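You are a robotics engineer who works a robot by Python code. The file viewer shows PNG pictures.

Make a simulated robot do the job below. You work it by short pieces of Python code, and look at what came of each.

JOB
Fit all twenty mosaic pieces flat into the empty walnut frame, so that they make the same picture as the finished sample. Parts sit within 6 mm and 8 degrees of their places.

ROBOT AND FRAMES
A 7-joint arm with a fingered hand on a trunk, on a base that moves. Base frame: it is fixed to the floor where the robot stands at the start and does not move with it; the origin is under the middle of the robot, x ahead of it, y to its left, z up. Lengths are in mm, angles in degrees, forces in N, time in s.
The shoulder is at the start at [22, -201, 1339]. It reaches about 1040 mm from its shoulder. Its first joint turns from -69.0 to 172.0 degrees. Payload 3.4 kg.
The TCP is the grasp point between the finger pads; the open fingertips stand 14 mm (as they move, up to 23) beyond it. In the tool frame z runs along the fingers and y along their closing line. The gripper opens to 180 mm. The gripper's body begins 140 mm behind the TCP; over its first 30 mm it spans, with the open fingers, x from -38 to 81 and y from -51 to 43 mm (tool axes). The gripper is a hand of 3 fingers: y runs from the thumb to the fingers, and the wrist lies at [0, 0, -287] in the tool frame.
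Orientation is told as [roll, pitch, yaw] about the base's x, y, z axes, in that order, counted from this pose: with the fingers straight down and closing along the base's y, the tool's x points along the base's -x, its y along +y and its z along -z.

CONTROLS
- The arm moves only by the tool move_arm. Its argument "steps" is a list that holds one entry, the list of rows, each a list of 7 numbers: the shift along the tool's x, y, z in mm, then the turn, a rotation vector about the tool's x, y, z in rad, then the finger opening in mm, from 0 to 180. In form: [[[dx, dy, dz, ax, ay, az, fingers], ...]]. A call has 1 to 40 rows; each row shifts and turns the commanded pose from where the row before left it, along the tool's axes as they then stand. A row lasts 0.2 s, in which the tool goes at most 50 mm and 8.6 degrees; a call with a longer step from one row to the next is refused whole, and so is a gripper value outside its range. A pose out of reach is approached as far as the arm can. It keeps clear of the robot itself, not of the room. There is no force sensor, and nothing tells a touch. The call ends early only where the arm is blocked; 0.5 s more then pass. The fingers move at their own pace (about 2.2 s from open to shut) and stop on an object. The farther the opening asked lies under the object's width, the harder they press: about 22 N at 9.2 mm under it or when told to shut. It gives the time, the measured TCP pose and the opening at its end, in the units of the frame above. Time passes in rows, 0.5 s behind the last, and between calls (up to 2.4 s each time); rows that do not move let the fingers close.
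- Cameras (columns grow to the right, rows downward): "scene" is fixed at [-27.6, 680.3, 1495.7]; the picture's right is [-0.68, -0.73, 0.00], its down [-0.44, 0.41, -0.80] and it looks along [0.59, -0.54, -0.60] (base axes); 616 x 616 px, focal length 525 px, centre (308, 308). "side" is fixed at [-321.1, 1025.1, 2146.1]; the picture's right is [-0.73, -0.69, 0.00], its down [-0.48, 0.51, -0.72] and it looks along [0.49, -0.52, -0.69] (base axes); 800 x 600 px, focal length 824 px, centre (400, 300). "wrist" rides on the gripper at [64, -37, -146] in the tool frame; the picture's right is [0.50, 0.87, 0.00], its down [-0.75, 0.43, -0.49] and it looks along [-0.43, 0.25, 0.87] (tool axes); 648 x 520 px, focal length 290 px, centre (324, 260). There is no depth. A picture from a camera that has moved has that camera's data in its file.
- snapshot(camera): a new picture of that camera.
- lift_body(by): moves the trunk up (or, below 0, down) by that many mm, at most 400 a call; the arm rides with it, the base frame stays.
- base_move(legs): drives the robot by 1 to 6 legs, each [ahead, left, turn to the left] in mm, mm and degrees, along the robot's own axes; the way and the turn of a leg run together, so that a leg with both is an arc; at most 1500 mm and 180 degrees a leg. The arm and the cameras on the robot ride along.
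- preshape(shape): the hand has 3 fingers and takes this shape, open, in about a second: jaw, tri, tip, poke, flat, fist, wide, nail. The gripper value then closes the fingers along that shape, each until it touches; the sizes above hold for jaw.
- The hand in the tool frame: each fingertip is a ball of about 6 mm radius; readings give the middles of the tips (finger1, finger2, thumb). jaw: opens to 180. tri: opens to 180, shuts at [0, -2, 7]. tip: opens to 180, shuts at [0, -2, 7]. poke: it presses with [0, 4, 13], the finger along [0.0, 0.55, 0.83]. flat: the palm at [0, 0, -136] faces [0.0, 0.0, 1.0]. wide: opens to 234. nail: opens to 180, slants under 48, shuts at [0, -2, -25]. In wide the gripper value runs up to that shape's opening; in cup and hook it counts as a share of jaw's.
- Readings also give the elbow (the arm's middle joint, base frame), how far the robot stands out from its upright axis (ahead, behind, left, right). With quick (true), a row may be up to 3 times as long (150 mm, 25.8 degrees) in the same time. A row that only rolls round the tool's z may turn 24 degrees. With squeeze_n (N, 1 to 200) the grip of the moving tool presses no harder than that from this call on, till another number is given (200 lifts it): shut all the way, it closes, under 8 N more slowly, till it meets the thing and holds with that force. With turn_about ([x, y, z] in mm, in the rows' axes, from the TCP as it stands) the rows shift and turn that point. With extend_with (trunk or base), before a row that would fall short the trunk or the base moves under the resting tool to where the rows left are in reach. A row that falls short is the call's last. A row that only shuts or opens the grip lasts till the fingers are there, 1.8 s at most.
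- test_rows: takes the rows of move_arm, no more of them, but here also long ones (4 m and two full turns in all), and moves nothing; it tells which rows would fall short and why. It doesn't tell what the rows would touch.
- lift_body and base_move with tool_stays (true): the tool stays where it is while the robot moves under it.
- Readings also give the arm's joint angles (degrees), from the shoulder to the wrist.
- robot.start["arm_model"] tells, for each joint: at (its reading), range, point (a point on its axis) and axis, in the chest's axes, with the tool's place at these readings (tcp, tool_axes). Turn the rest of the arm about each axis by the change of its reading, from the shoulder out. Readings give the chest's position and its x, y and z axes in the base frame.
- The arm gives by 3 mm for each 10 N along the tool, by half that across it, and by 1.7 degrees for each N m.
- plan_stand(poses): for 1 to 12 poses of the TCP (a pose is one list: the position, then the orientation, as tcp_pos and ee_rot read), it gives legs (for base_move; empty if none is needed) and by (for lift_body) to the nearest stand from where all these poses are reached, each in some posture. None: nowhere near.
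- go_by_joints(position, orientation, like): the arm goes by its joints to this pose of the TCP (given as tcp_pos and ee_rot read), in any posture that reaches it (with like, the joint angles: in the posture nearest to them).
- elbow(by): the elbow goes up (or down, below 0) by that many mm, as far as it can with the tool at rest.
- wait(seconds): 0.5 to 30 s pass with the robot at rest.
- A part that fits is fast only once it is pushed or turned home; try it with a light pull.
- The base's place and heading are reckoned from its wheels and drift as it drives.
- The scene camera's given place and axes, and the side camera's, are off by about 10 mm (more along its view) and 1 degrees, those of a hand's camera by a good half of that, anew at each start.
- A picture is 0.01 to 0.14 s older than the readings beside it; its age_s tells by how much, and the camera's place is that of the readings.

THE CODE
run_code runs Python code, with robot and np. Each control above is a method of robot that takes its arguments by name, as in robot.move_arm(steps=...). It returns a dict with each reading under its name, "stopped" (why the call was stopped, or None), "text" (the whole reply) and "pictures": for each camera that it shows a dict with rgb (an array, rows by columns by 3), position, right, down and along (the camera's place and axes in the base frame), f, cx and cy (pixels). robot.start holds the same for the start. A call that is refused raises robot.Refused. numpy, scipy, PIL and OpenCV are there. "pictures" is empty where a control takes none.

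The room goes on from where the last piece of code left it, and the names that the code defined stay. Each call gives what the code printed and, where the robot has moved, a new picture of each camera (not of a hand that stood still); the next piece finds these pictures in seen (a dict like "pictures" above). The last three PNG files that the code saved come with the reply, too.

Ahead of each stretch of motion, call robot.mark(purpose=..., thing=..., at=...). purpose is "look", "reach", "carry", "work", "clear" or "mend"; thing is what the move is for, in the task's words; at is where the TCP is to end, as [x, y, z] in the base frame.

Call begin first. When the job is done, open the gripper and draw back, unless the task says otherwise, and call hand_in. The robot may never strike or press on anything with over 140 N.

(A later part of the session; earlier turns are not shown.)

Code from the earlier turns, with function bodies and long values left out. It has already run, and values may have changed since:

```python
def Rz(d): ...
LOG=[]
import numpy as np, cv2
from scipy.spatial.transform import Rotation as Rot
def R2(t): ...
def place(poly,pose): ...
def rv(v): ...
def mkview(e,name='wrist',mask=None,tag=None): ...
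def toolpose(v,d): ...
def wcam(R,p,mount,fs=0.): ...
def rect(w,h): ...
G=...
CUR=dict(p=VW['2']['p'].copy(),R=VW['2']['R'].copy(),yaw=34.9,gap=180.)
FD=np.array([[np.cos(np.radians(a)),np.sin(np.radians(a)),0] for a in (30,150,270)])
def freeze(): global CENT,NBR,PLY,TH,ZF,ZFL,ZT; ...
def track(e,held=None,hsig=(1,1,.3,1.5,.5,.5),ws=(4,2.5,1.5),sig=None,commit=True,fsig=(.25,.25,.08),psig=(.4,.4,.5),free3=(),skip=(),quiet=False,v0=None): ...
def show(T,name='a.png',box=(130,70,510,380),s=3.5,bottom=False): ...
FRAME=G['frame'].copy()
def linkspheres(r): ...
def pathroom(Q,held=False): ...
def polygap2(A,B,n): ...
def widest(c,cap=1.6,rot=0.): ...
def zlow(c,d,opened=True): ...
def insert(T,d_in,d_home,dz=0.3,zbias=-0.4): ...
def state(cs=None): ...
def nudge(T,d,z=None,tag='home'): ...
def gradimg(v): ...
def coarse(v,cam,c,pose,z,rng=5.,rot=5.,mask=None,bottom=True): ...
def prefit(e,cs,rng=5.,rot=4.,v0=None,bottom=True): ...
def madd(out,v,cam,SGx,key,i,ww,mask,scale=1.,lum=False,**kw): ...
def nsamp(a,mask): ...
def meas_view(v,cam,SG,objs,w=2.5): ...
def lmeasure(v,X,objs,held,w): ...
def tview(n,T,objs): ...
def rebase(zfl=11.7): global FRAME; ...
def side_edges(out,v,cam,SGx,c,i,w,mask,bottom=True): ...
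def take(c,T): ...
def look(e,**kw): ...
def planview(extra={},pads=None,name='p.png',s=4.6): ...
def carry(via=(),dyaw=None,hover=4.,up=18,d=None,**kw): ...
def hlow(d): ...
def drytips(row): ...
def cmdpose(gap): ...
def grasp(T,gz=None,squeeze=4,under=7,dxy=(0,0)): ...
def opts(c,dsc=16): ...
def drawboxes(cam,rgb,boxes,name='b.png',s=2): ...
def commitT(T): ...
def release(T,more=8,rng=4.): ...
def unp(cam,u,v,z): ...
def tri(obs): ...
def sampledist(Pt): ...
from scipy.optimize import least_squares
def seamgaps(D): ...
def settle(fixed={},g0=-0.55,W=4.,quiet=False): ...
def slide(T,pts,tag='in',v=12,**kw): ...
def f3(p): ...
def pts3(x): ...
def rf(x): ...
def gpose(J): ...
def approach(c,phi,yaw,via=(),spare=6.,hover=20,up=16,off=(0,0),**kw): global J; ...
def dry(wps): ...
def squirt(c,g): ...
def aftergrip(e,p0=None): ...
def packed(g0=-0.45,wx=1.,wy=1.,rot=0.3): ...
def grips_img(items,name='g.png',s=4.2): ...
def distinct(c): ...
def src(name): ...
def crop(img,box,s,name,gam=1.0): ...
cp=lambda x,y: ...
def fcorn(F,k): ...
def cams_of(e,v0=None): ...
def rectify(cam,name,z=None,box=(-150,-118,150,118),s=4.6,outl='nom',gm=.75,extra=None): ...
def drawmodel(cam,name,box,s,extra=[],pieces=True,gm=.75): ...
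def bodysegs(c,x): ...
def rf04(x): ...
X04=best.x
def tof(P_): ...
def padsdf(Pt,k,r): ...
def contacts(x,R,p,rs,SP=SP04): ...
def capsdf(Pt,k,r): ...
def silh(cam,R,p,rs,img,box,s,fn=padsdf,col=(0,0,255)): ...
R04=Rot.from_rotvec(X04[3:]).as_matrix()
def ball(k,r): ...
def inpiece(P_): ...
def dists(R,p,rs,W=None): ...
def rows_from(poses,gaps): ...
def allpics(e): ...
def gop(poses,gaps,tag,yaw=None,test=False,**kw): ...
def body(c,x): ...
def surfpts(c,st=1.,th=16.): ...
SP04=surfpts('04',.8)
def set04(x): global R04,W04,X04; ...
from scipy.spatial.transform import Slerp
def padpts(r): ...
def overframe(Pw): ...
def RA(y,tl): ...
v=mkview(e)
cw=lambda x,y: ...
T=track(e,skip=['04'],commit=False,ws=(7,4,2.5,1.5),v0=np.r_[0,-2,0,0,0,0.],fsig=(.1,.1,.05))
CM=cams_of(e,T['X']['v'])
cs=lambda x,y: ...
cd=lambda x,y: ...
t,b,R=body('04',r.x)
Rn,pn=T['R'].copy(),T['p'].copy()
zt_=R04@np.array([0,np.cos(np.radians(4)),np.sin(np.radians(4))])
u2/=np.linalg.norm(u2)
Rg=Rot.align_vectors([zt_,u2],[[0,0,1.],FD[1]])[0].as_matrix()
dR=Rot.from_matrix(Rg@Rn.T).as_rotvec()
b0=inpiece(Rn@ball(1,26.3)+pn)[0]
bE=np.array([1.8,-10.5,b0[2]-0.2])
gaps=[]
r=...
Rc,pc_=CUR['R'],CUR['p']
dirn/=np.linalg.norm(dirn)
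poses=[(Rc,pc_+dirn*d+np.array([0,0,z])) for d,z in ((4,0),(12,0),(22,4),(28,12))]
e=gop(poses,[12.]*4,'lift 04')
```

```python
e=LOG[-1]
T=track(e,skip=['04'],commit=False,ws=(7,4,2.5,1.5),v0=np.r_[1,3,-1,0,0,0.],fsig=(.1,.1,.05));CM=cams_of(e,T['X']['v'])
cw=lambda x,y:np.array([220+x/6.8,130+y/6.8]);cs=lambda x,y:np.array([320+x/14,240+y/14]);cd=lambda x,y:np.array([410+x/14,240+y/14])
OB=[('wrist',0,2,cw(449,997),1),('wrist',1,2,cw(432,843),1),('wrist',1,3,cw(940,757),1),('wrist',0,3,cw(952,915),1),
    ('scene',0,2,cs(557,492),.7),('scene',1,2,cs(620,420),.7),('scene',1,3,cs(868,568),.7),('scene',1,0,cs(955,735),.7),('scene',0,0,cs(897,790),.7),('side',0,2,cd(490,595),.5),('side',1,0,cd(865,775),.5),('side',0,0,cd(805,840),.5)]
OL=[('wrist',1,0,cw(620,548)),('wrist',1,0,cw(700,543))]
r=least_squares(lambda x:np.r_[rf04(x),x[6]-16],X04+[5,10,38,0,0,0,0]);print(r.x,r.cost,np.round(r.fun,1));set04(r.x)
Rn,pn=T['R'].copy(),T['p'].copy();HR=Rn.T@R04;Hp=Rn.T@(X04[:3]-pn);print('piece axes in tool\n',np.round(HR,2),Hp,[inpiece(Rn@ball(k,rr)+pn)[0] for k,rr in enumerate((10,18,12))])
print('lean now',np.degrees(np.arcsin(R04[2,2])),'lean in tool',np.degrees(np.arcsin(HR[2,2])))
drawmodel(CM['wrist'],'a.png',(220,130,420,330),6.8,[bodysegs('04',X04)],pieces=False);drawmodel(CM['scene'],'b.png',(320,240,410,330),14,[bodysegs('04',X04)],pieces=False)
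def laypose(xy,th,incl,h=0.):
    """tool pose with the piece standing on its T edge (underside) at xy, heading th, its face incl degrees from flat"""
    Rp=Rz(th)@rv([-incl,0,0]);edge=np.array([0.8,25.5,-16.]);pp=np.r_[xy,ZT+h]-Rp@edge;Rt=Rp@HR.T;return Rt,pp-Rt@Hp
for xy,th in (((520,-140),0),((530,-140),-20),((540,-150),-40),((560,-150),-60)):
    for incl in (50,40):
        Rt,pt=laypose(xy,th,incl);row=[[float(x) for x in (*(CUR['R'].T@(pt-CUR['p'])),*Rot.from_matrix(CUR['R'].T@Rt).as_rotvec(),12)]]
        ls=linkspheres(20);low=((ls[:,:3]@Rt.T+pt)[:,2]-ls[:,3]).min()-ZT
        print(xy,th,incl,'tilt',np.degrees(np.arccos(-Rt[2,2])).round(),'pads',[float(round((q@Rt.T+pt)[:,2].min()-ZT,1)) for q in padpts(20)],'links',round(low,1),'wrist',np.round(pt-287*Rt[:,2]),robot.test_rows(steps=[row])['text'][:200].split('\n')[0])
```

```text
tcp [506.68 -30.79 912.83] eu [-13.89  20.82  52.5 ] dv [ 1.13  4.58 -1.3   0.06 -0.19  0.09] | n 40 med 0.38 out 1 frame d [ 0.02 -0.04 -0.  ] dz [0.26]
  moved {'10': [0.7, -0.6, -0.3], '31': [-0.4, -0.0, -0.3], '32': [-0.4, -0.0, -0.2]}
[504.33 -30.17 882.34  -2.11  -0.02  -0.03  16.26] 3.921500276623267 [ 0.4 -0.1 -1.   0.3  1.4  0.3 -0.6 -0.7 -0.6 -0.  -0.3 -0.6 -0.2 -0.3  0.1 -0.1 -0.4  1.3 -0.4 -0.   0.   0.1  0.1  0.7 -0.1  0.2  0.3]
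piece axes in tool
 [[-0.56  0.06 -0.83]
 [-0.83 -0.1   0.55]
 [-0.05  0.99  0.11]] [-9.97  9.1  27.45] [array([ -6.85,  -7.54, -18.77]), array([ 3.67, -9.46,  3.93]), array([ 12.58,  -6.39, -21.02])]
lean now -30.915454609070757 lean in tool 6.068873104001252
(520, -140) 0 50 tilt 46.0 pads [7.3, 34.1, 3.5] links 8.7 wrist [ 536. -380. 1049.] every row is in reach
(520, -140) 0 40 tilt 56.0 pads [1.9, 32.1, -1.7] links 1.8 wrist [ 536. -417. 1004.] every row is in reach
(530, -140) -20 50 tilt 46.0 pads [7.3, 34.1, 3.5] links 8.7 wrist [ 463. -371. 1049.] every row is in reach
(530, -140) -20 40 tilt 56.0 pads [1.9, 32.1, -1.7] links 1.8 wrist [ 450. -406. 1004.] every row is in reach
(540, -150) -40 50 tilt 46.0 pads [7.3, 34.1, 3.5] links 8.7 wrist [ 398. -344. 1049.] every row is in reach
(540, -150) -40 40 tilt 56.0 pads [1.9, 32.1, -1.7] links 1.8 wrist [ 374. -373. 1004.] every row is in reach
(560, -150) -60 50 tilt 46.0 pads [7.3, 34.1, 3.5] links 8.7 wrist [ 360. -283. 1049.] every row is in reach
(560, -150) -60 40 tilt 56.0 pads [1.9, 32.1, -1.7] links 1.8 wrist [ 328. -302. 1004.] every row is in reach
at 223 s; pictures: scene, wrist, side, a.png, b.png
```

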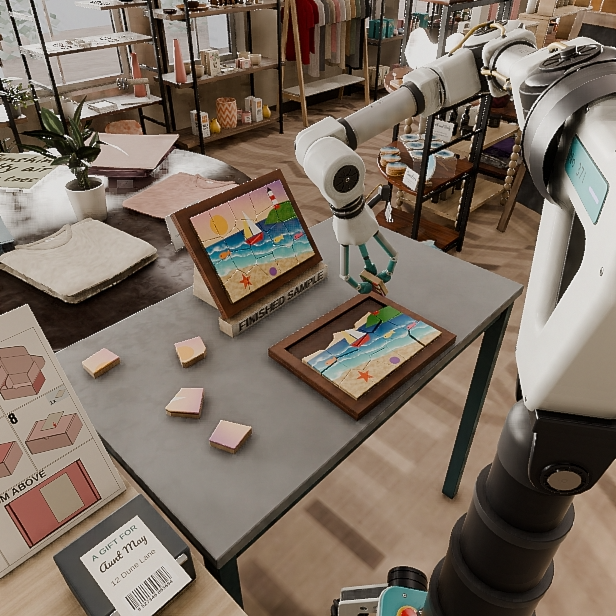

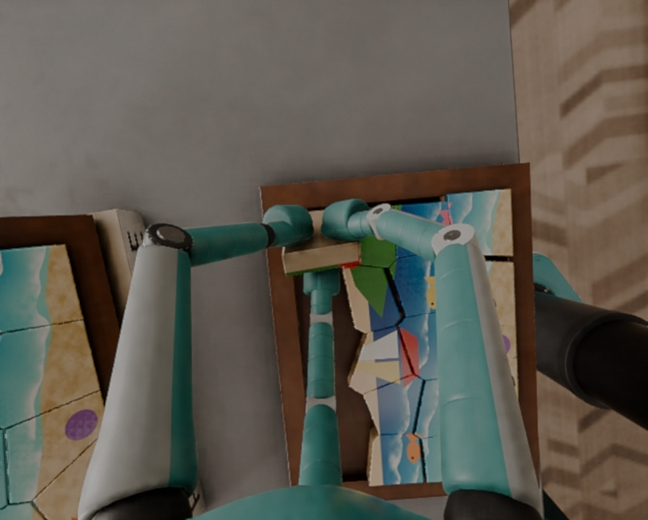

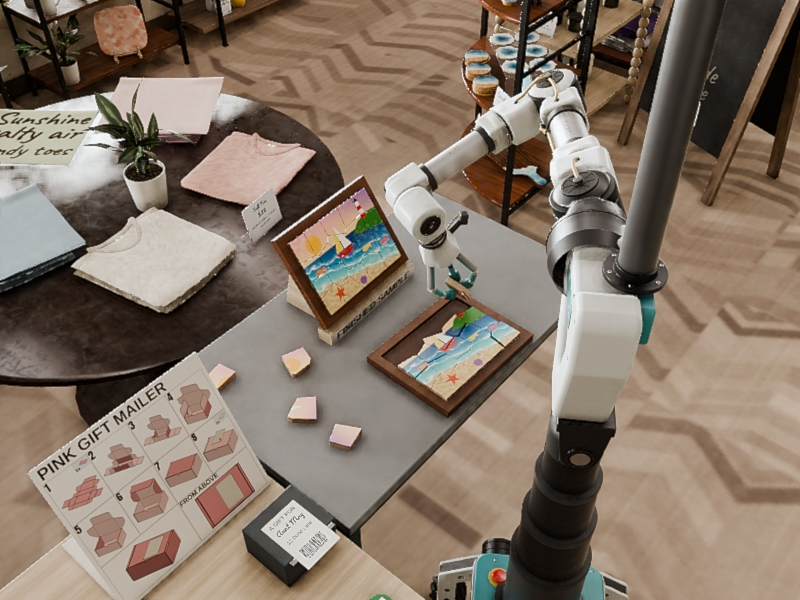

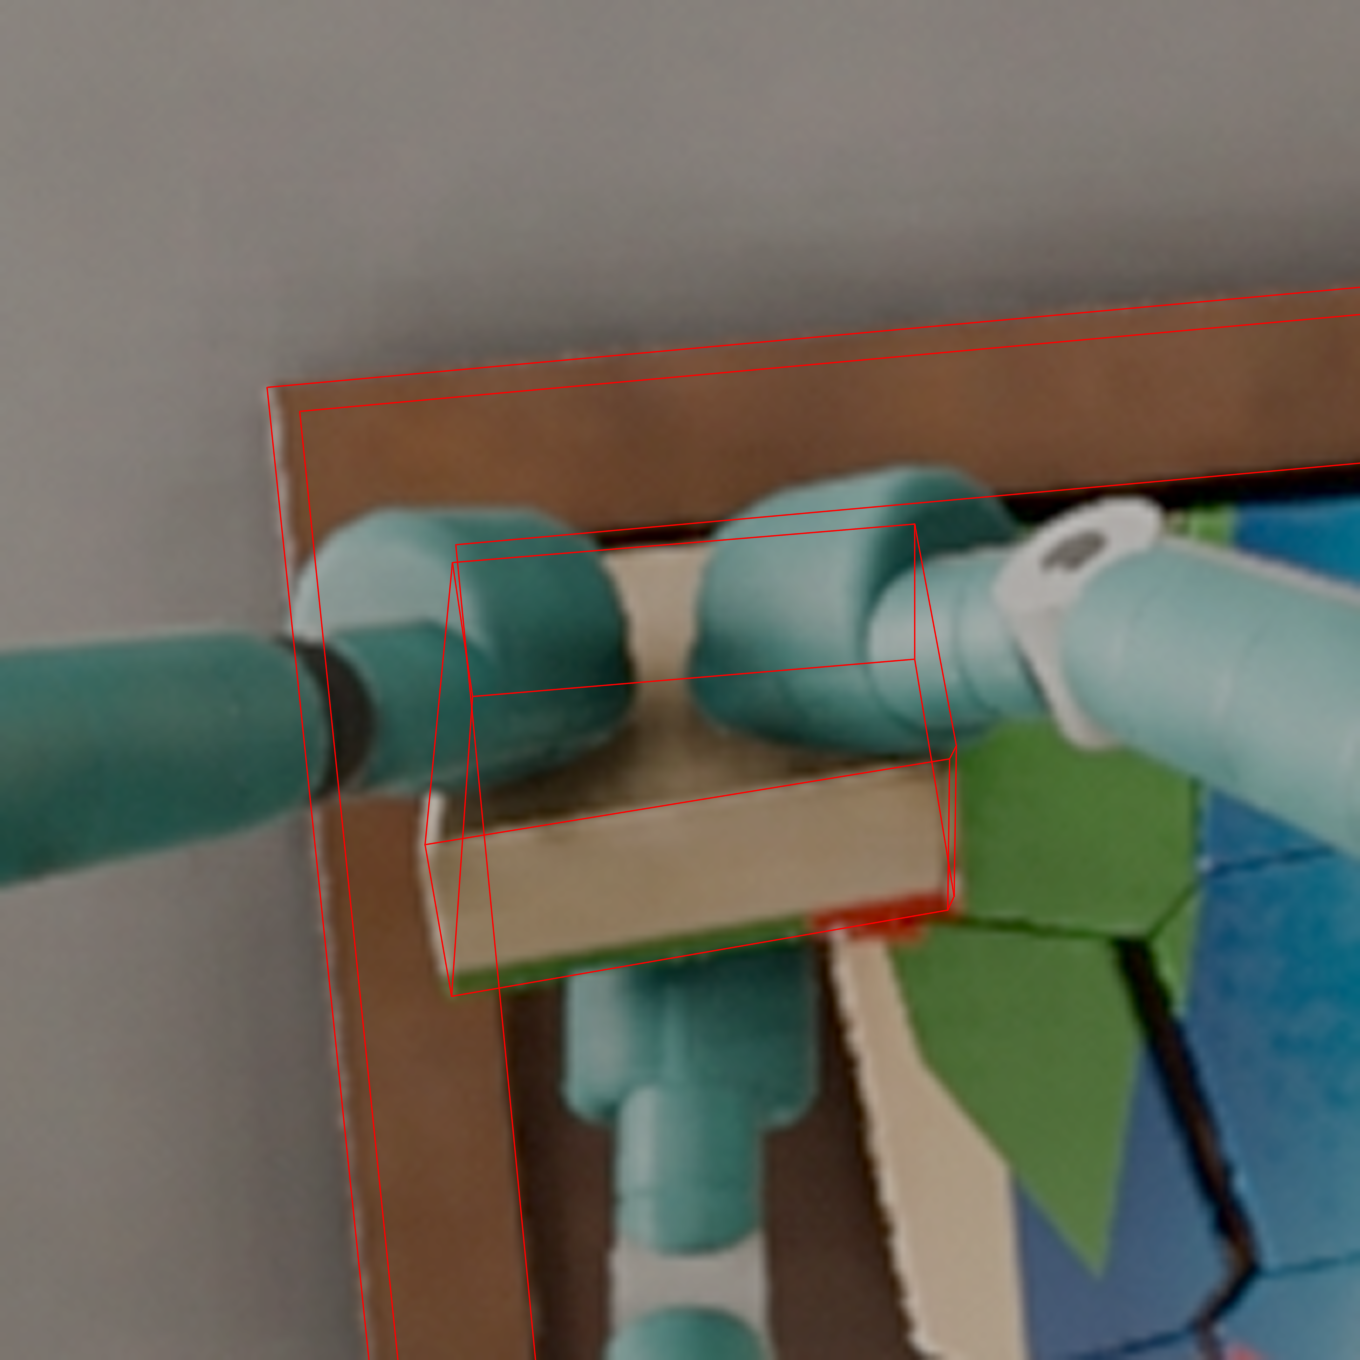

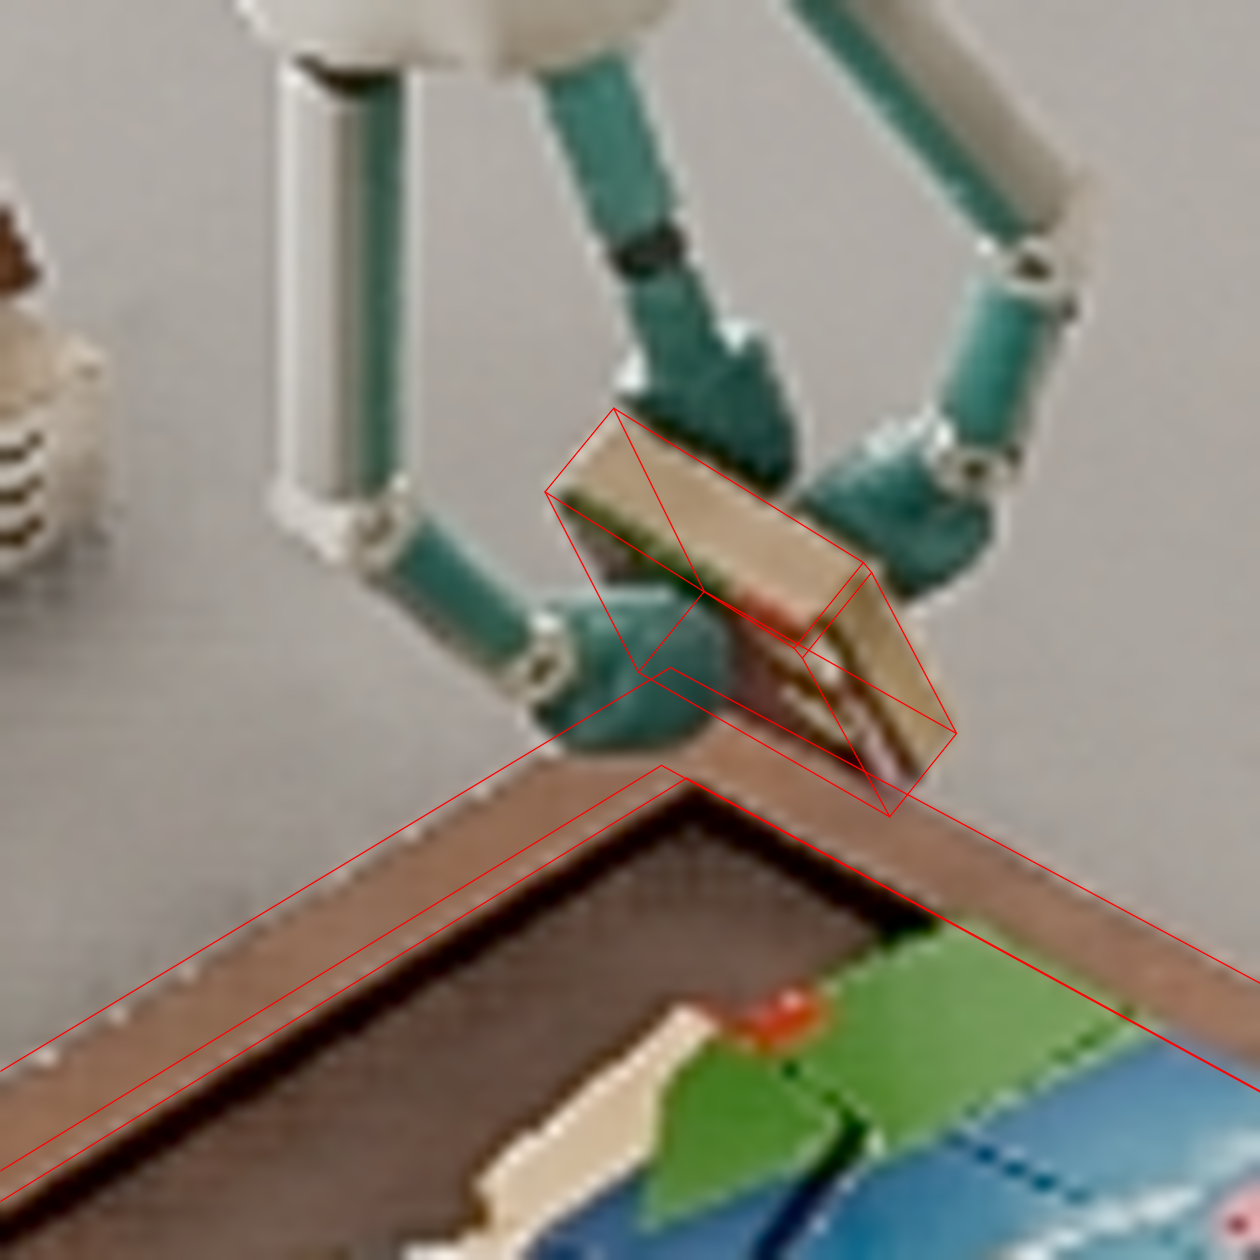

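```python
def hit(cam,u,z):
    d=cam['along']+(u[0]-cam['cx'])/cam['f']*cam['right']+(u[1]-cam['cy'])/cam['f']*cam['down'];return cam['position']+d*(z-cam['position'][2])/d[2]
print('rack foot',hit(CM['side'],(503,232),0),hit(CM['scene'],(458,253),0))
print('table corners',hit(CM['scene'],(522,287),ZT),hit(CM['scene'],(343,211),ZT),hit(CM['scene'],(218,562),ZT))
el=np.array([l['elbow'] for l in LOG if 'elbow' in l]);print(el.min(0),el.max(0),el[el[:,1].argmin()])
print('frame corners',place(rect(*G['fdim'][2:]),FRAME),'start',G['frame'])
crop(seen['side']['rgb'],(400,0,800,330),3.3,'a.png',.8)
```

```text
rack foot [ 1167.63 -1186.32     0.  ] [ 1181.8  -1670.62     0.  ]
table corners [ 330.68 -365.31  810.82] [ 877.61 -351.19  810.82] [293.12 519.81 810.82]
[  88.5 -565.3 1087.9] [ 557.7  142.6 1499.3] [  88.5 -565.3 1449. ]
frame corners [[554.81 209.31]
 [556.09 -84.27]
 [328.52 -85.27]
 [327.24 208.32]] start [459.01  58.45 -83.75]
at 223 s; pictures: a.png
```

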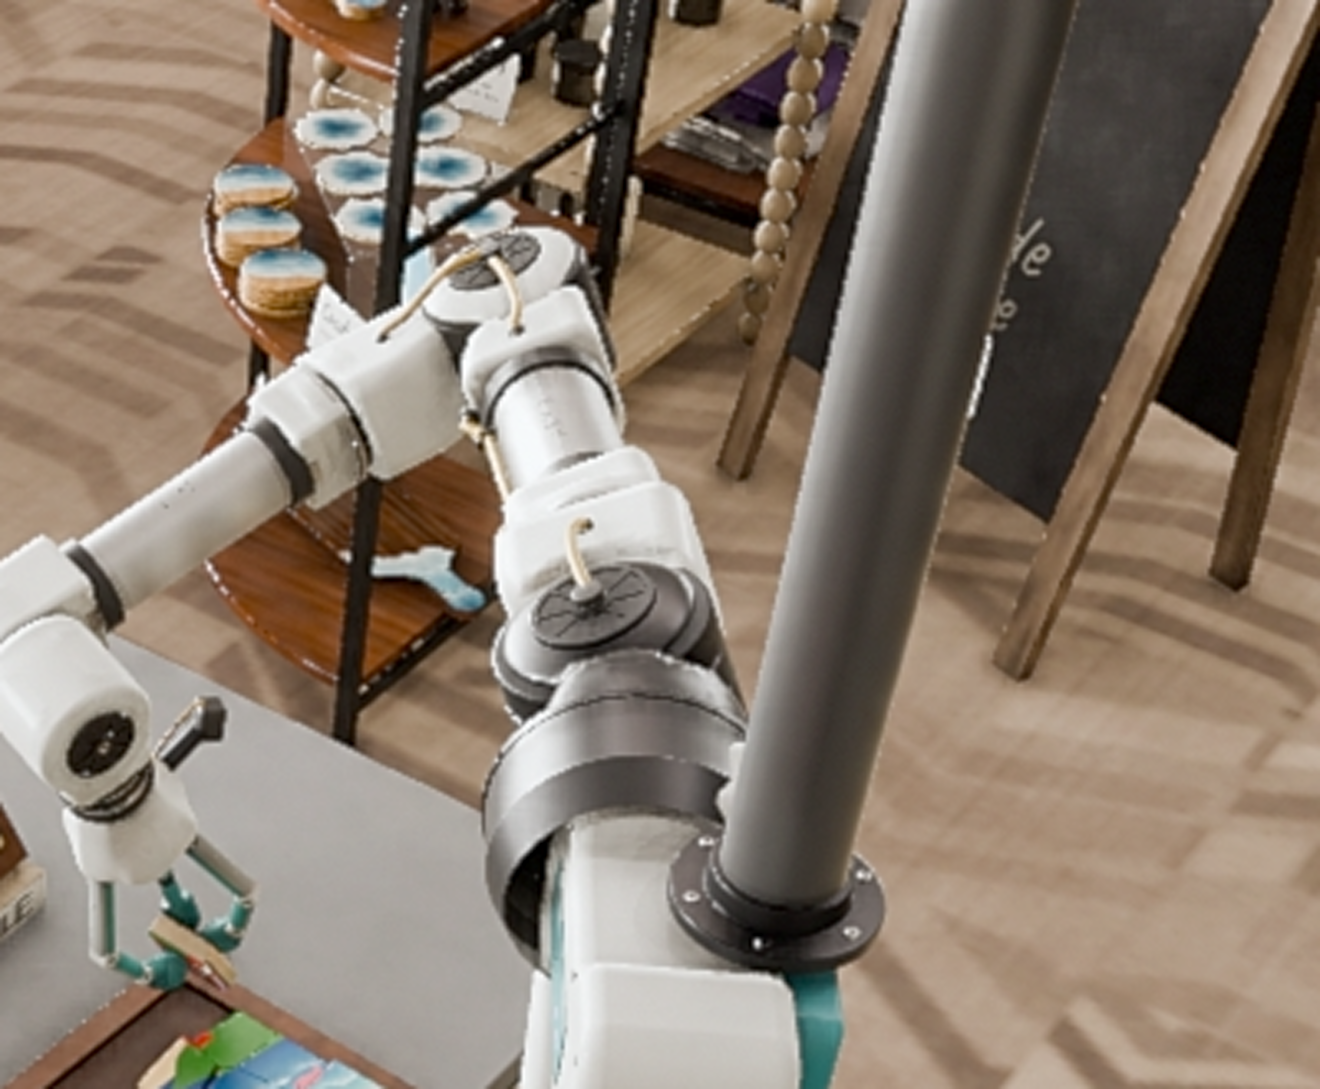

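```python
edge=np.array([0.8,25.5,-16.]);et=HR@edge+Hp
Rt,pt=laypose((540,-150),-35,56,h=2.0);E0=CUR['R']@et+CUR['p'];E1=Rt@et+pt;print(E0,E1)
sl=Slerp([0,1],Rot.from_matrix([CUR['R'],Rt]));ang=np.degrees((Rot.from_matrix(Rt)*Rot.from_matrix(CUR['R']).inv()).magnitude());print(ang)
w_=np.array([.45,.85]+[1]*8+[.75,.4,.15]);ss=np.cumsum(w_)/w_.sum();poses=[]
for s in ss:
    R_=sl(s).as_matrix();xy=E0[:2]+(E1[:2]-E0[:2])*min(1,s/.97);z=np.interp(s,[0,.3,.6,.85,.95,1],[E0[2],E0[2]+2,E0[2]-8,E1[2]+17,E1[2]+6,E1[2]]);p_=np.r_[xy,z]-R_@et;poses.append((R_,p_))
    Wp=(SP04[::15]@HR.T+Hp)@R_.T+p_;ls=linkspheres(20)
    print('%.2f'%s,'piece over',round(overframe(Wp),1),'pads',[float(round(overframe(q@R_.T+p_),1)) for q in padpts(20)],'sample',round((sampledist(ls[:,:3]@R_.T+p_)-ls[:,3]).min()))
robot.mark(purpose='mend',thing='mosaic piece (lighthouse): lay it face up on the table',at=[float(x) for x in poses[-1][1]])
e=gop(poses,[12.]*len(poses),'lean 04')
if e: crop(e['pics']['wrist']['rgb'],(200,110,440,350),5.6,'a.png',.7);crop(e['pics']['scene']['rgb'],(350,220,450,310),13,'b.png',.8);crop(e['pics']['side']['rgb'],(440,220,540,310),13,'c.png',.8);print(e['elbow'],e['finger_gap'])
```

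```text
[505.09 -61.12 870.79] [ 540.   -150.    812.82]
72.50116223824956
0.04 piece over 39.1 pads [56.9, 55.6, 64.8] sample 140
0.12 piece over 37.1 pads [63.1, 60.0, 66.1] sample 140
0.22 piece over 36.2 pads [64.4, 65.1, 68.0] sample 140
0.31 piece over 37.7 pads [64.3, 66.4, 86.3] sample 141
0.41 piece over 35.9 pads [79.5, 63.1, 82.3] sample 141
0.50 piece over 35.8 pads [75.0, 63.3, 77.3] sample 142
0.59 piece over 49.9 pads [70.2, 65.9, 72.0] sample 140
0.69 piece over 38.3 pads [56.6, 72.6, 57.5] sample 136
0.78 piece over 26.3 pads [42.3, 61.3, 42.3] sample 134
0.88 piece over 15.1 pads [28.7, 50.1, 27.2] sample 134
0.95 piece over 7.8 pads [19.5, 42.6, 16.8] sample 136
0.99 piece over 3.6 pads [14.2, 38.2, 10.8] sample 137
1.00 piece over 2.0 pads [12.2, 36.5, 8.6] sample 138
96 lean 04 t 226.9 pos [526.5, -176.1, 854.1] rot [27.1, -30.8, 14.4] gap 22.9 stopped None q [103.2, 139.1, -136.1, 91.8, -51.2, 46.2, 28.8]
   rows 13 cmd [ 525.48 -175.    855.23] 14.38 err [ 1.02 -1.1  -1.13] tips [[9.5, 1.7, 4.0], [-15.4, 9.8, 7.0], [0.6, -10.8, 4.8]]
[115.9, -318.7, 1254.7] 22.9
at 227 s; pictures: scene, wrist, side, a.png, b.png, c.png
```

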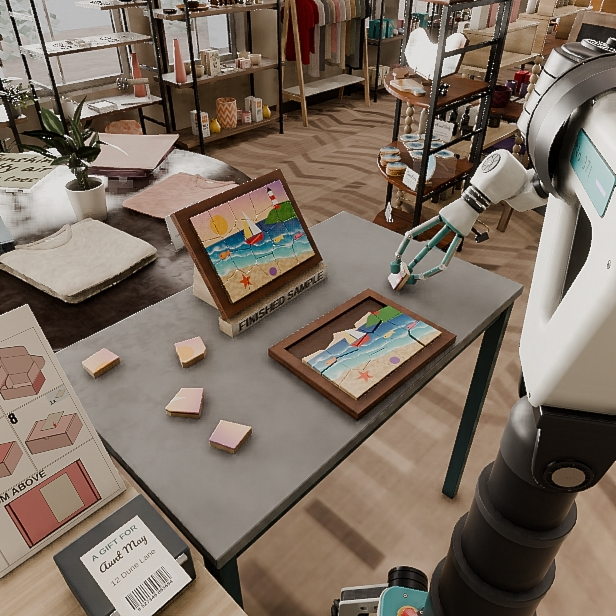

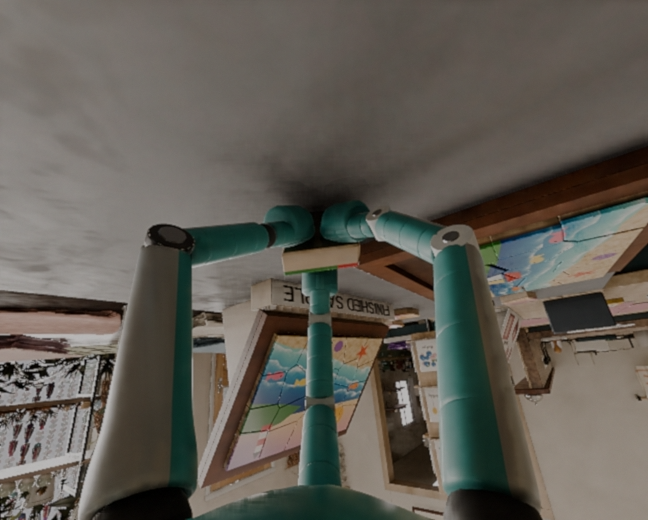

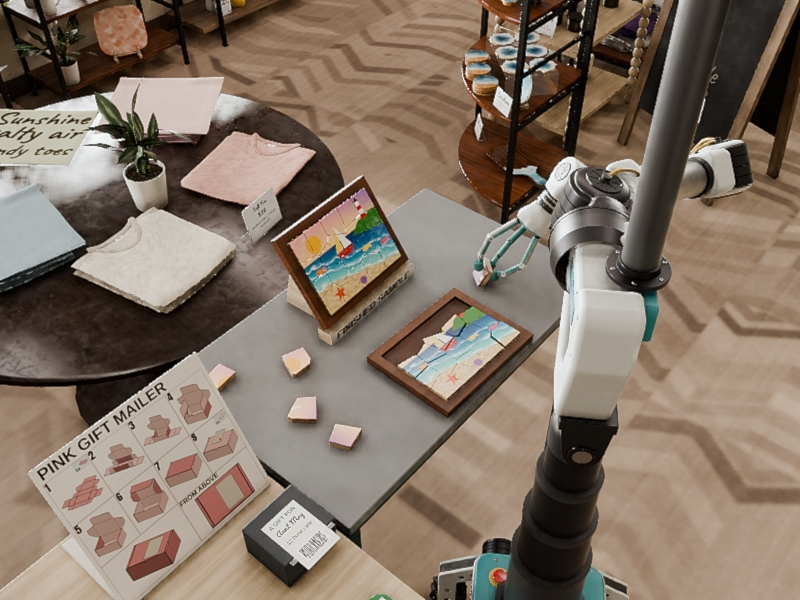

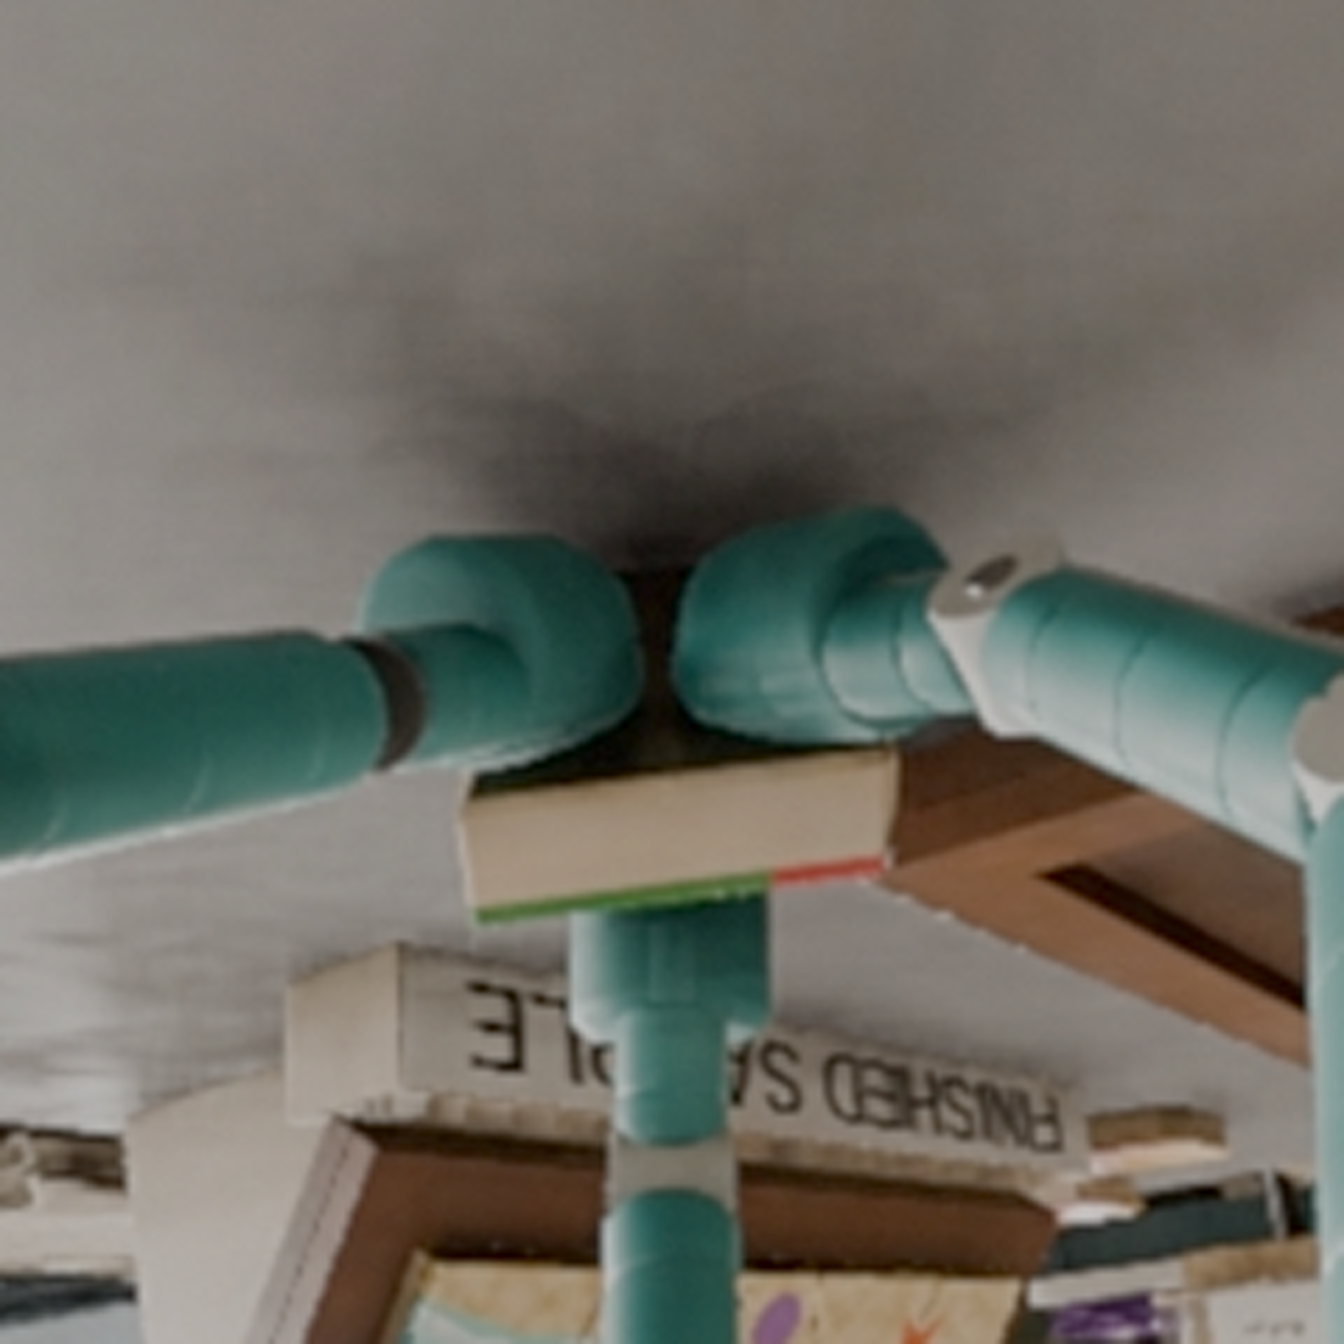

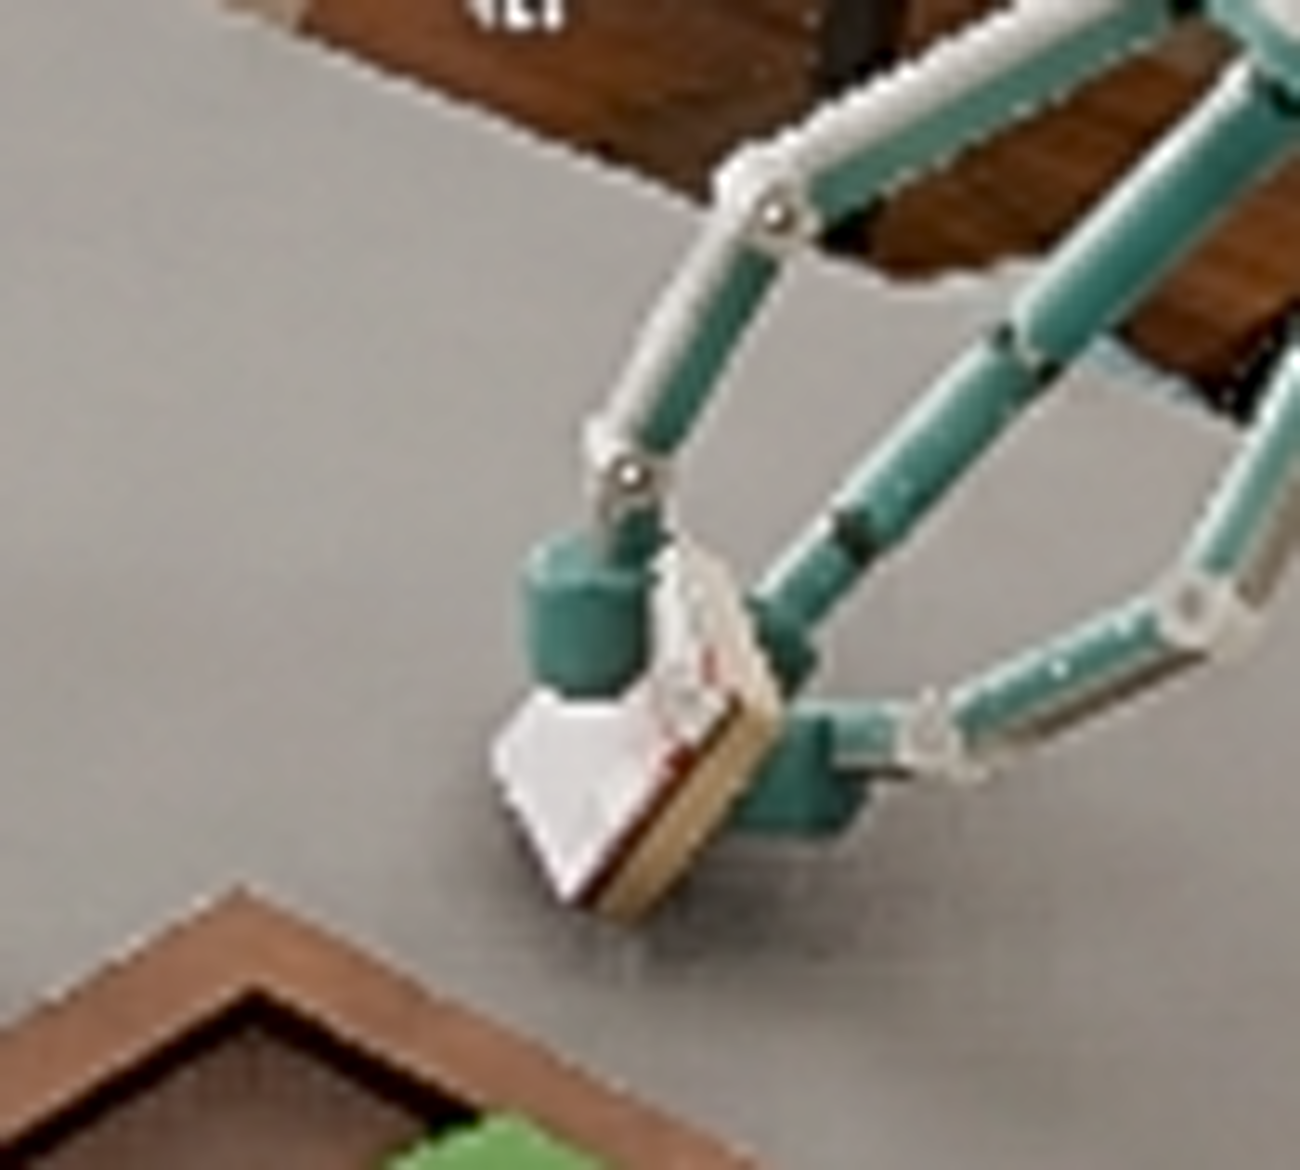

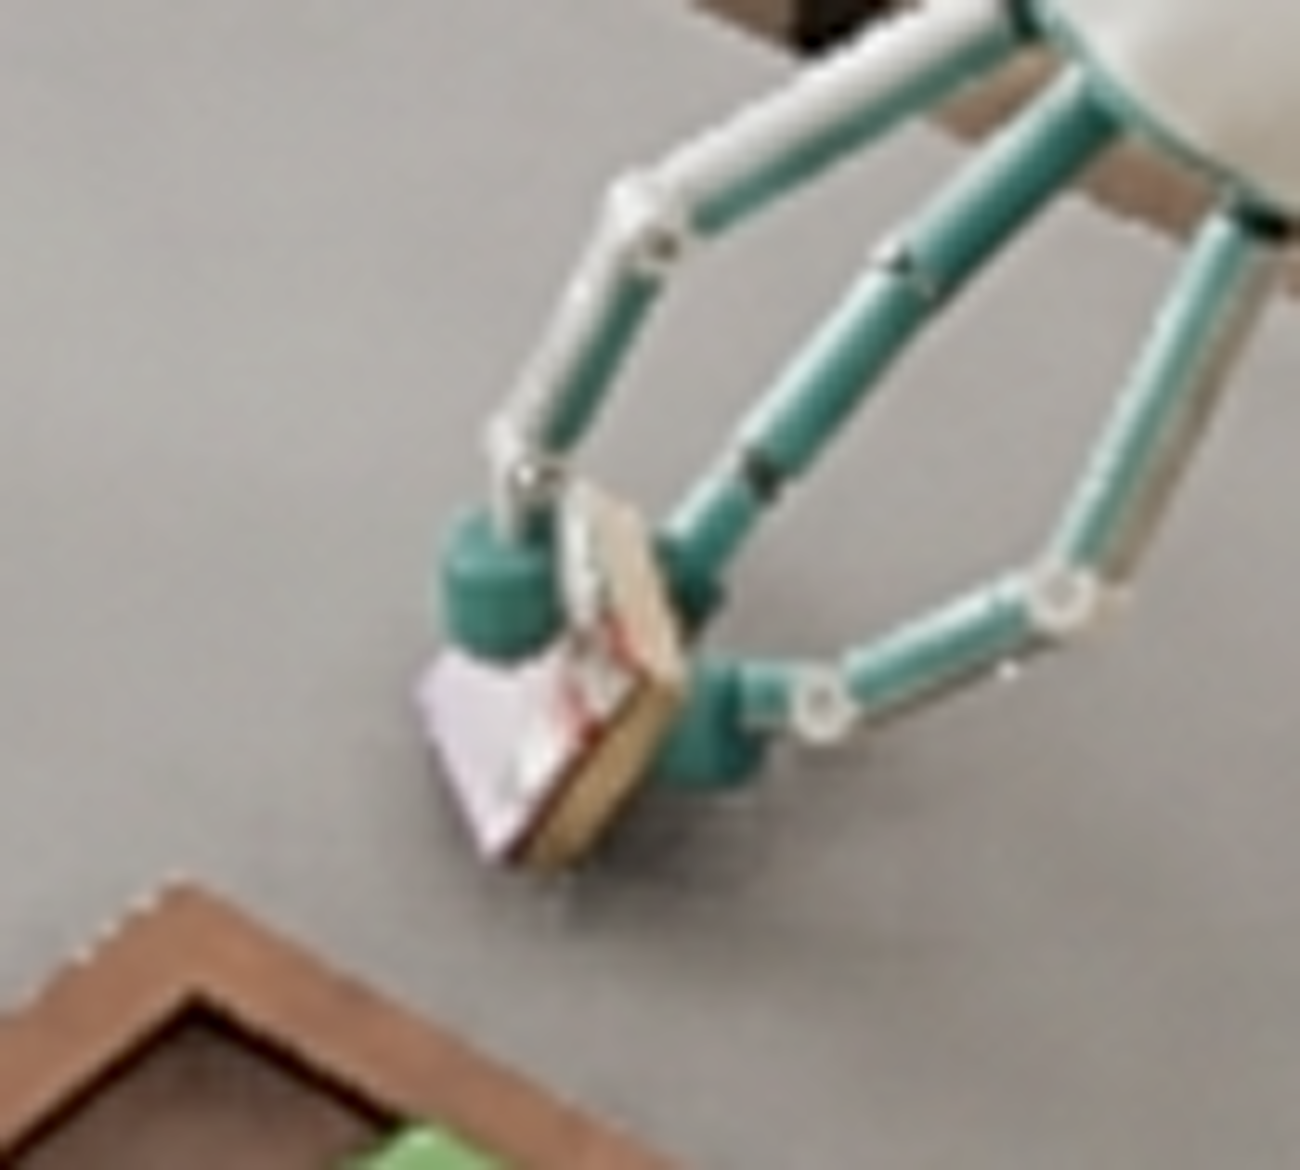

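```python
fd=Rz(-35)@np.array([0,-1.,0]);poses=[];gaps=[]
for d,z,g in ((0,0,27),(4,0,31),(11,1,36),(20,3,43),(29,8,52),(36,17,60),(39,27,66)):
    p_=CUR['p']+fd*d+[0,0,z];poses.append((CUR['R'],p_));gaps.append(g);r=max(g/2+6,20);ls=linkspheres(r)
    print(d,z,g,[float(round(overframe(q@CUR['R'].T+p_),1)) for q in padpts(r)],round(((ls[:,:3]@CUR['R'].T+p_)[:,2]-ls[:,3]).min()-ZT,1))
robot.mark(purpose='mend',thing='mosaic piece (lighthouse): let it settle face up',at=[float(x) for x in poses[-1][1]])
e=gop(poses,gaps,'settle 04')
if e: crop(e['pics']['wrist']['rgb'],(200,110,440,350),5.6,'a.png',.7);crop(e['pics']['scene']['rgb'],(350,220,450,310),13,'b.png',.8);crop(e['pics']['side']['rgb'],(440,220,540,310),13,'c.png',.8)
```

```text
0 0 27 [12.2, 36.5, 8.6] 14.6
4 0 31 [11.9, 37.4, 8.0] 14.0
11 1 36 [12.2, 40.1, 8.2] 14.1
20 3 43 [13.4, 44.3, 8.8] 14.7
29 8 52 [17.2, 52.3, 12.1] 17.9
36 17 60 [25.5, 64.6, 19.5] 25.4
39 27 66 [34.7, 76.6, 28.3] 34.2
97 settle 04 t 229.3 pos [500.6, -207.2, 881.7] rot [27.1, -30.8, 14.4] gap 65.9 stopped None q [98.7, 142.2, -131.2, 92.1, -48.9, 50.6, 26.0]
   rows 7 cmd [ 503.11 -206.95  882.23] 14.38 err [-2.51 -0.25 -0.53] tips [[34.3, 20.3, 6.9], [-32.6, 19.8, 7.2], [-0.5, -39.3, 6.8]]
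at 229 s; pictures: scene, wrist, side, a.png, b.png, c.png
```

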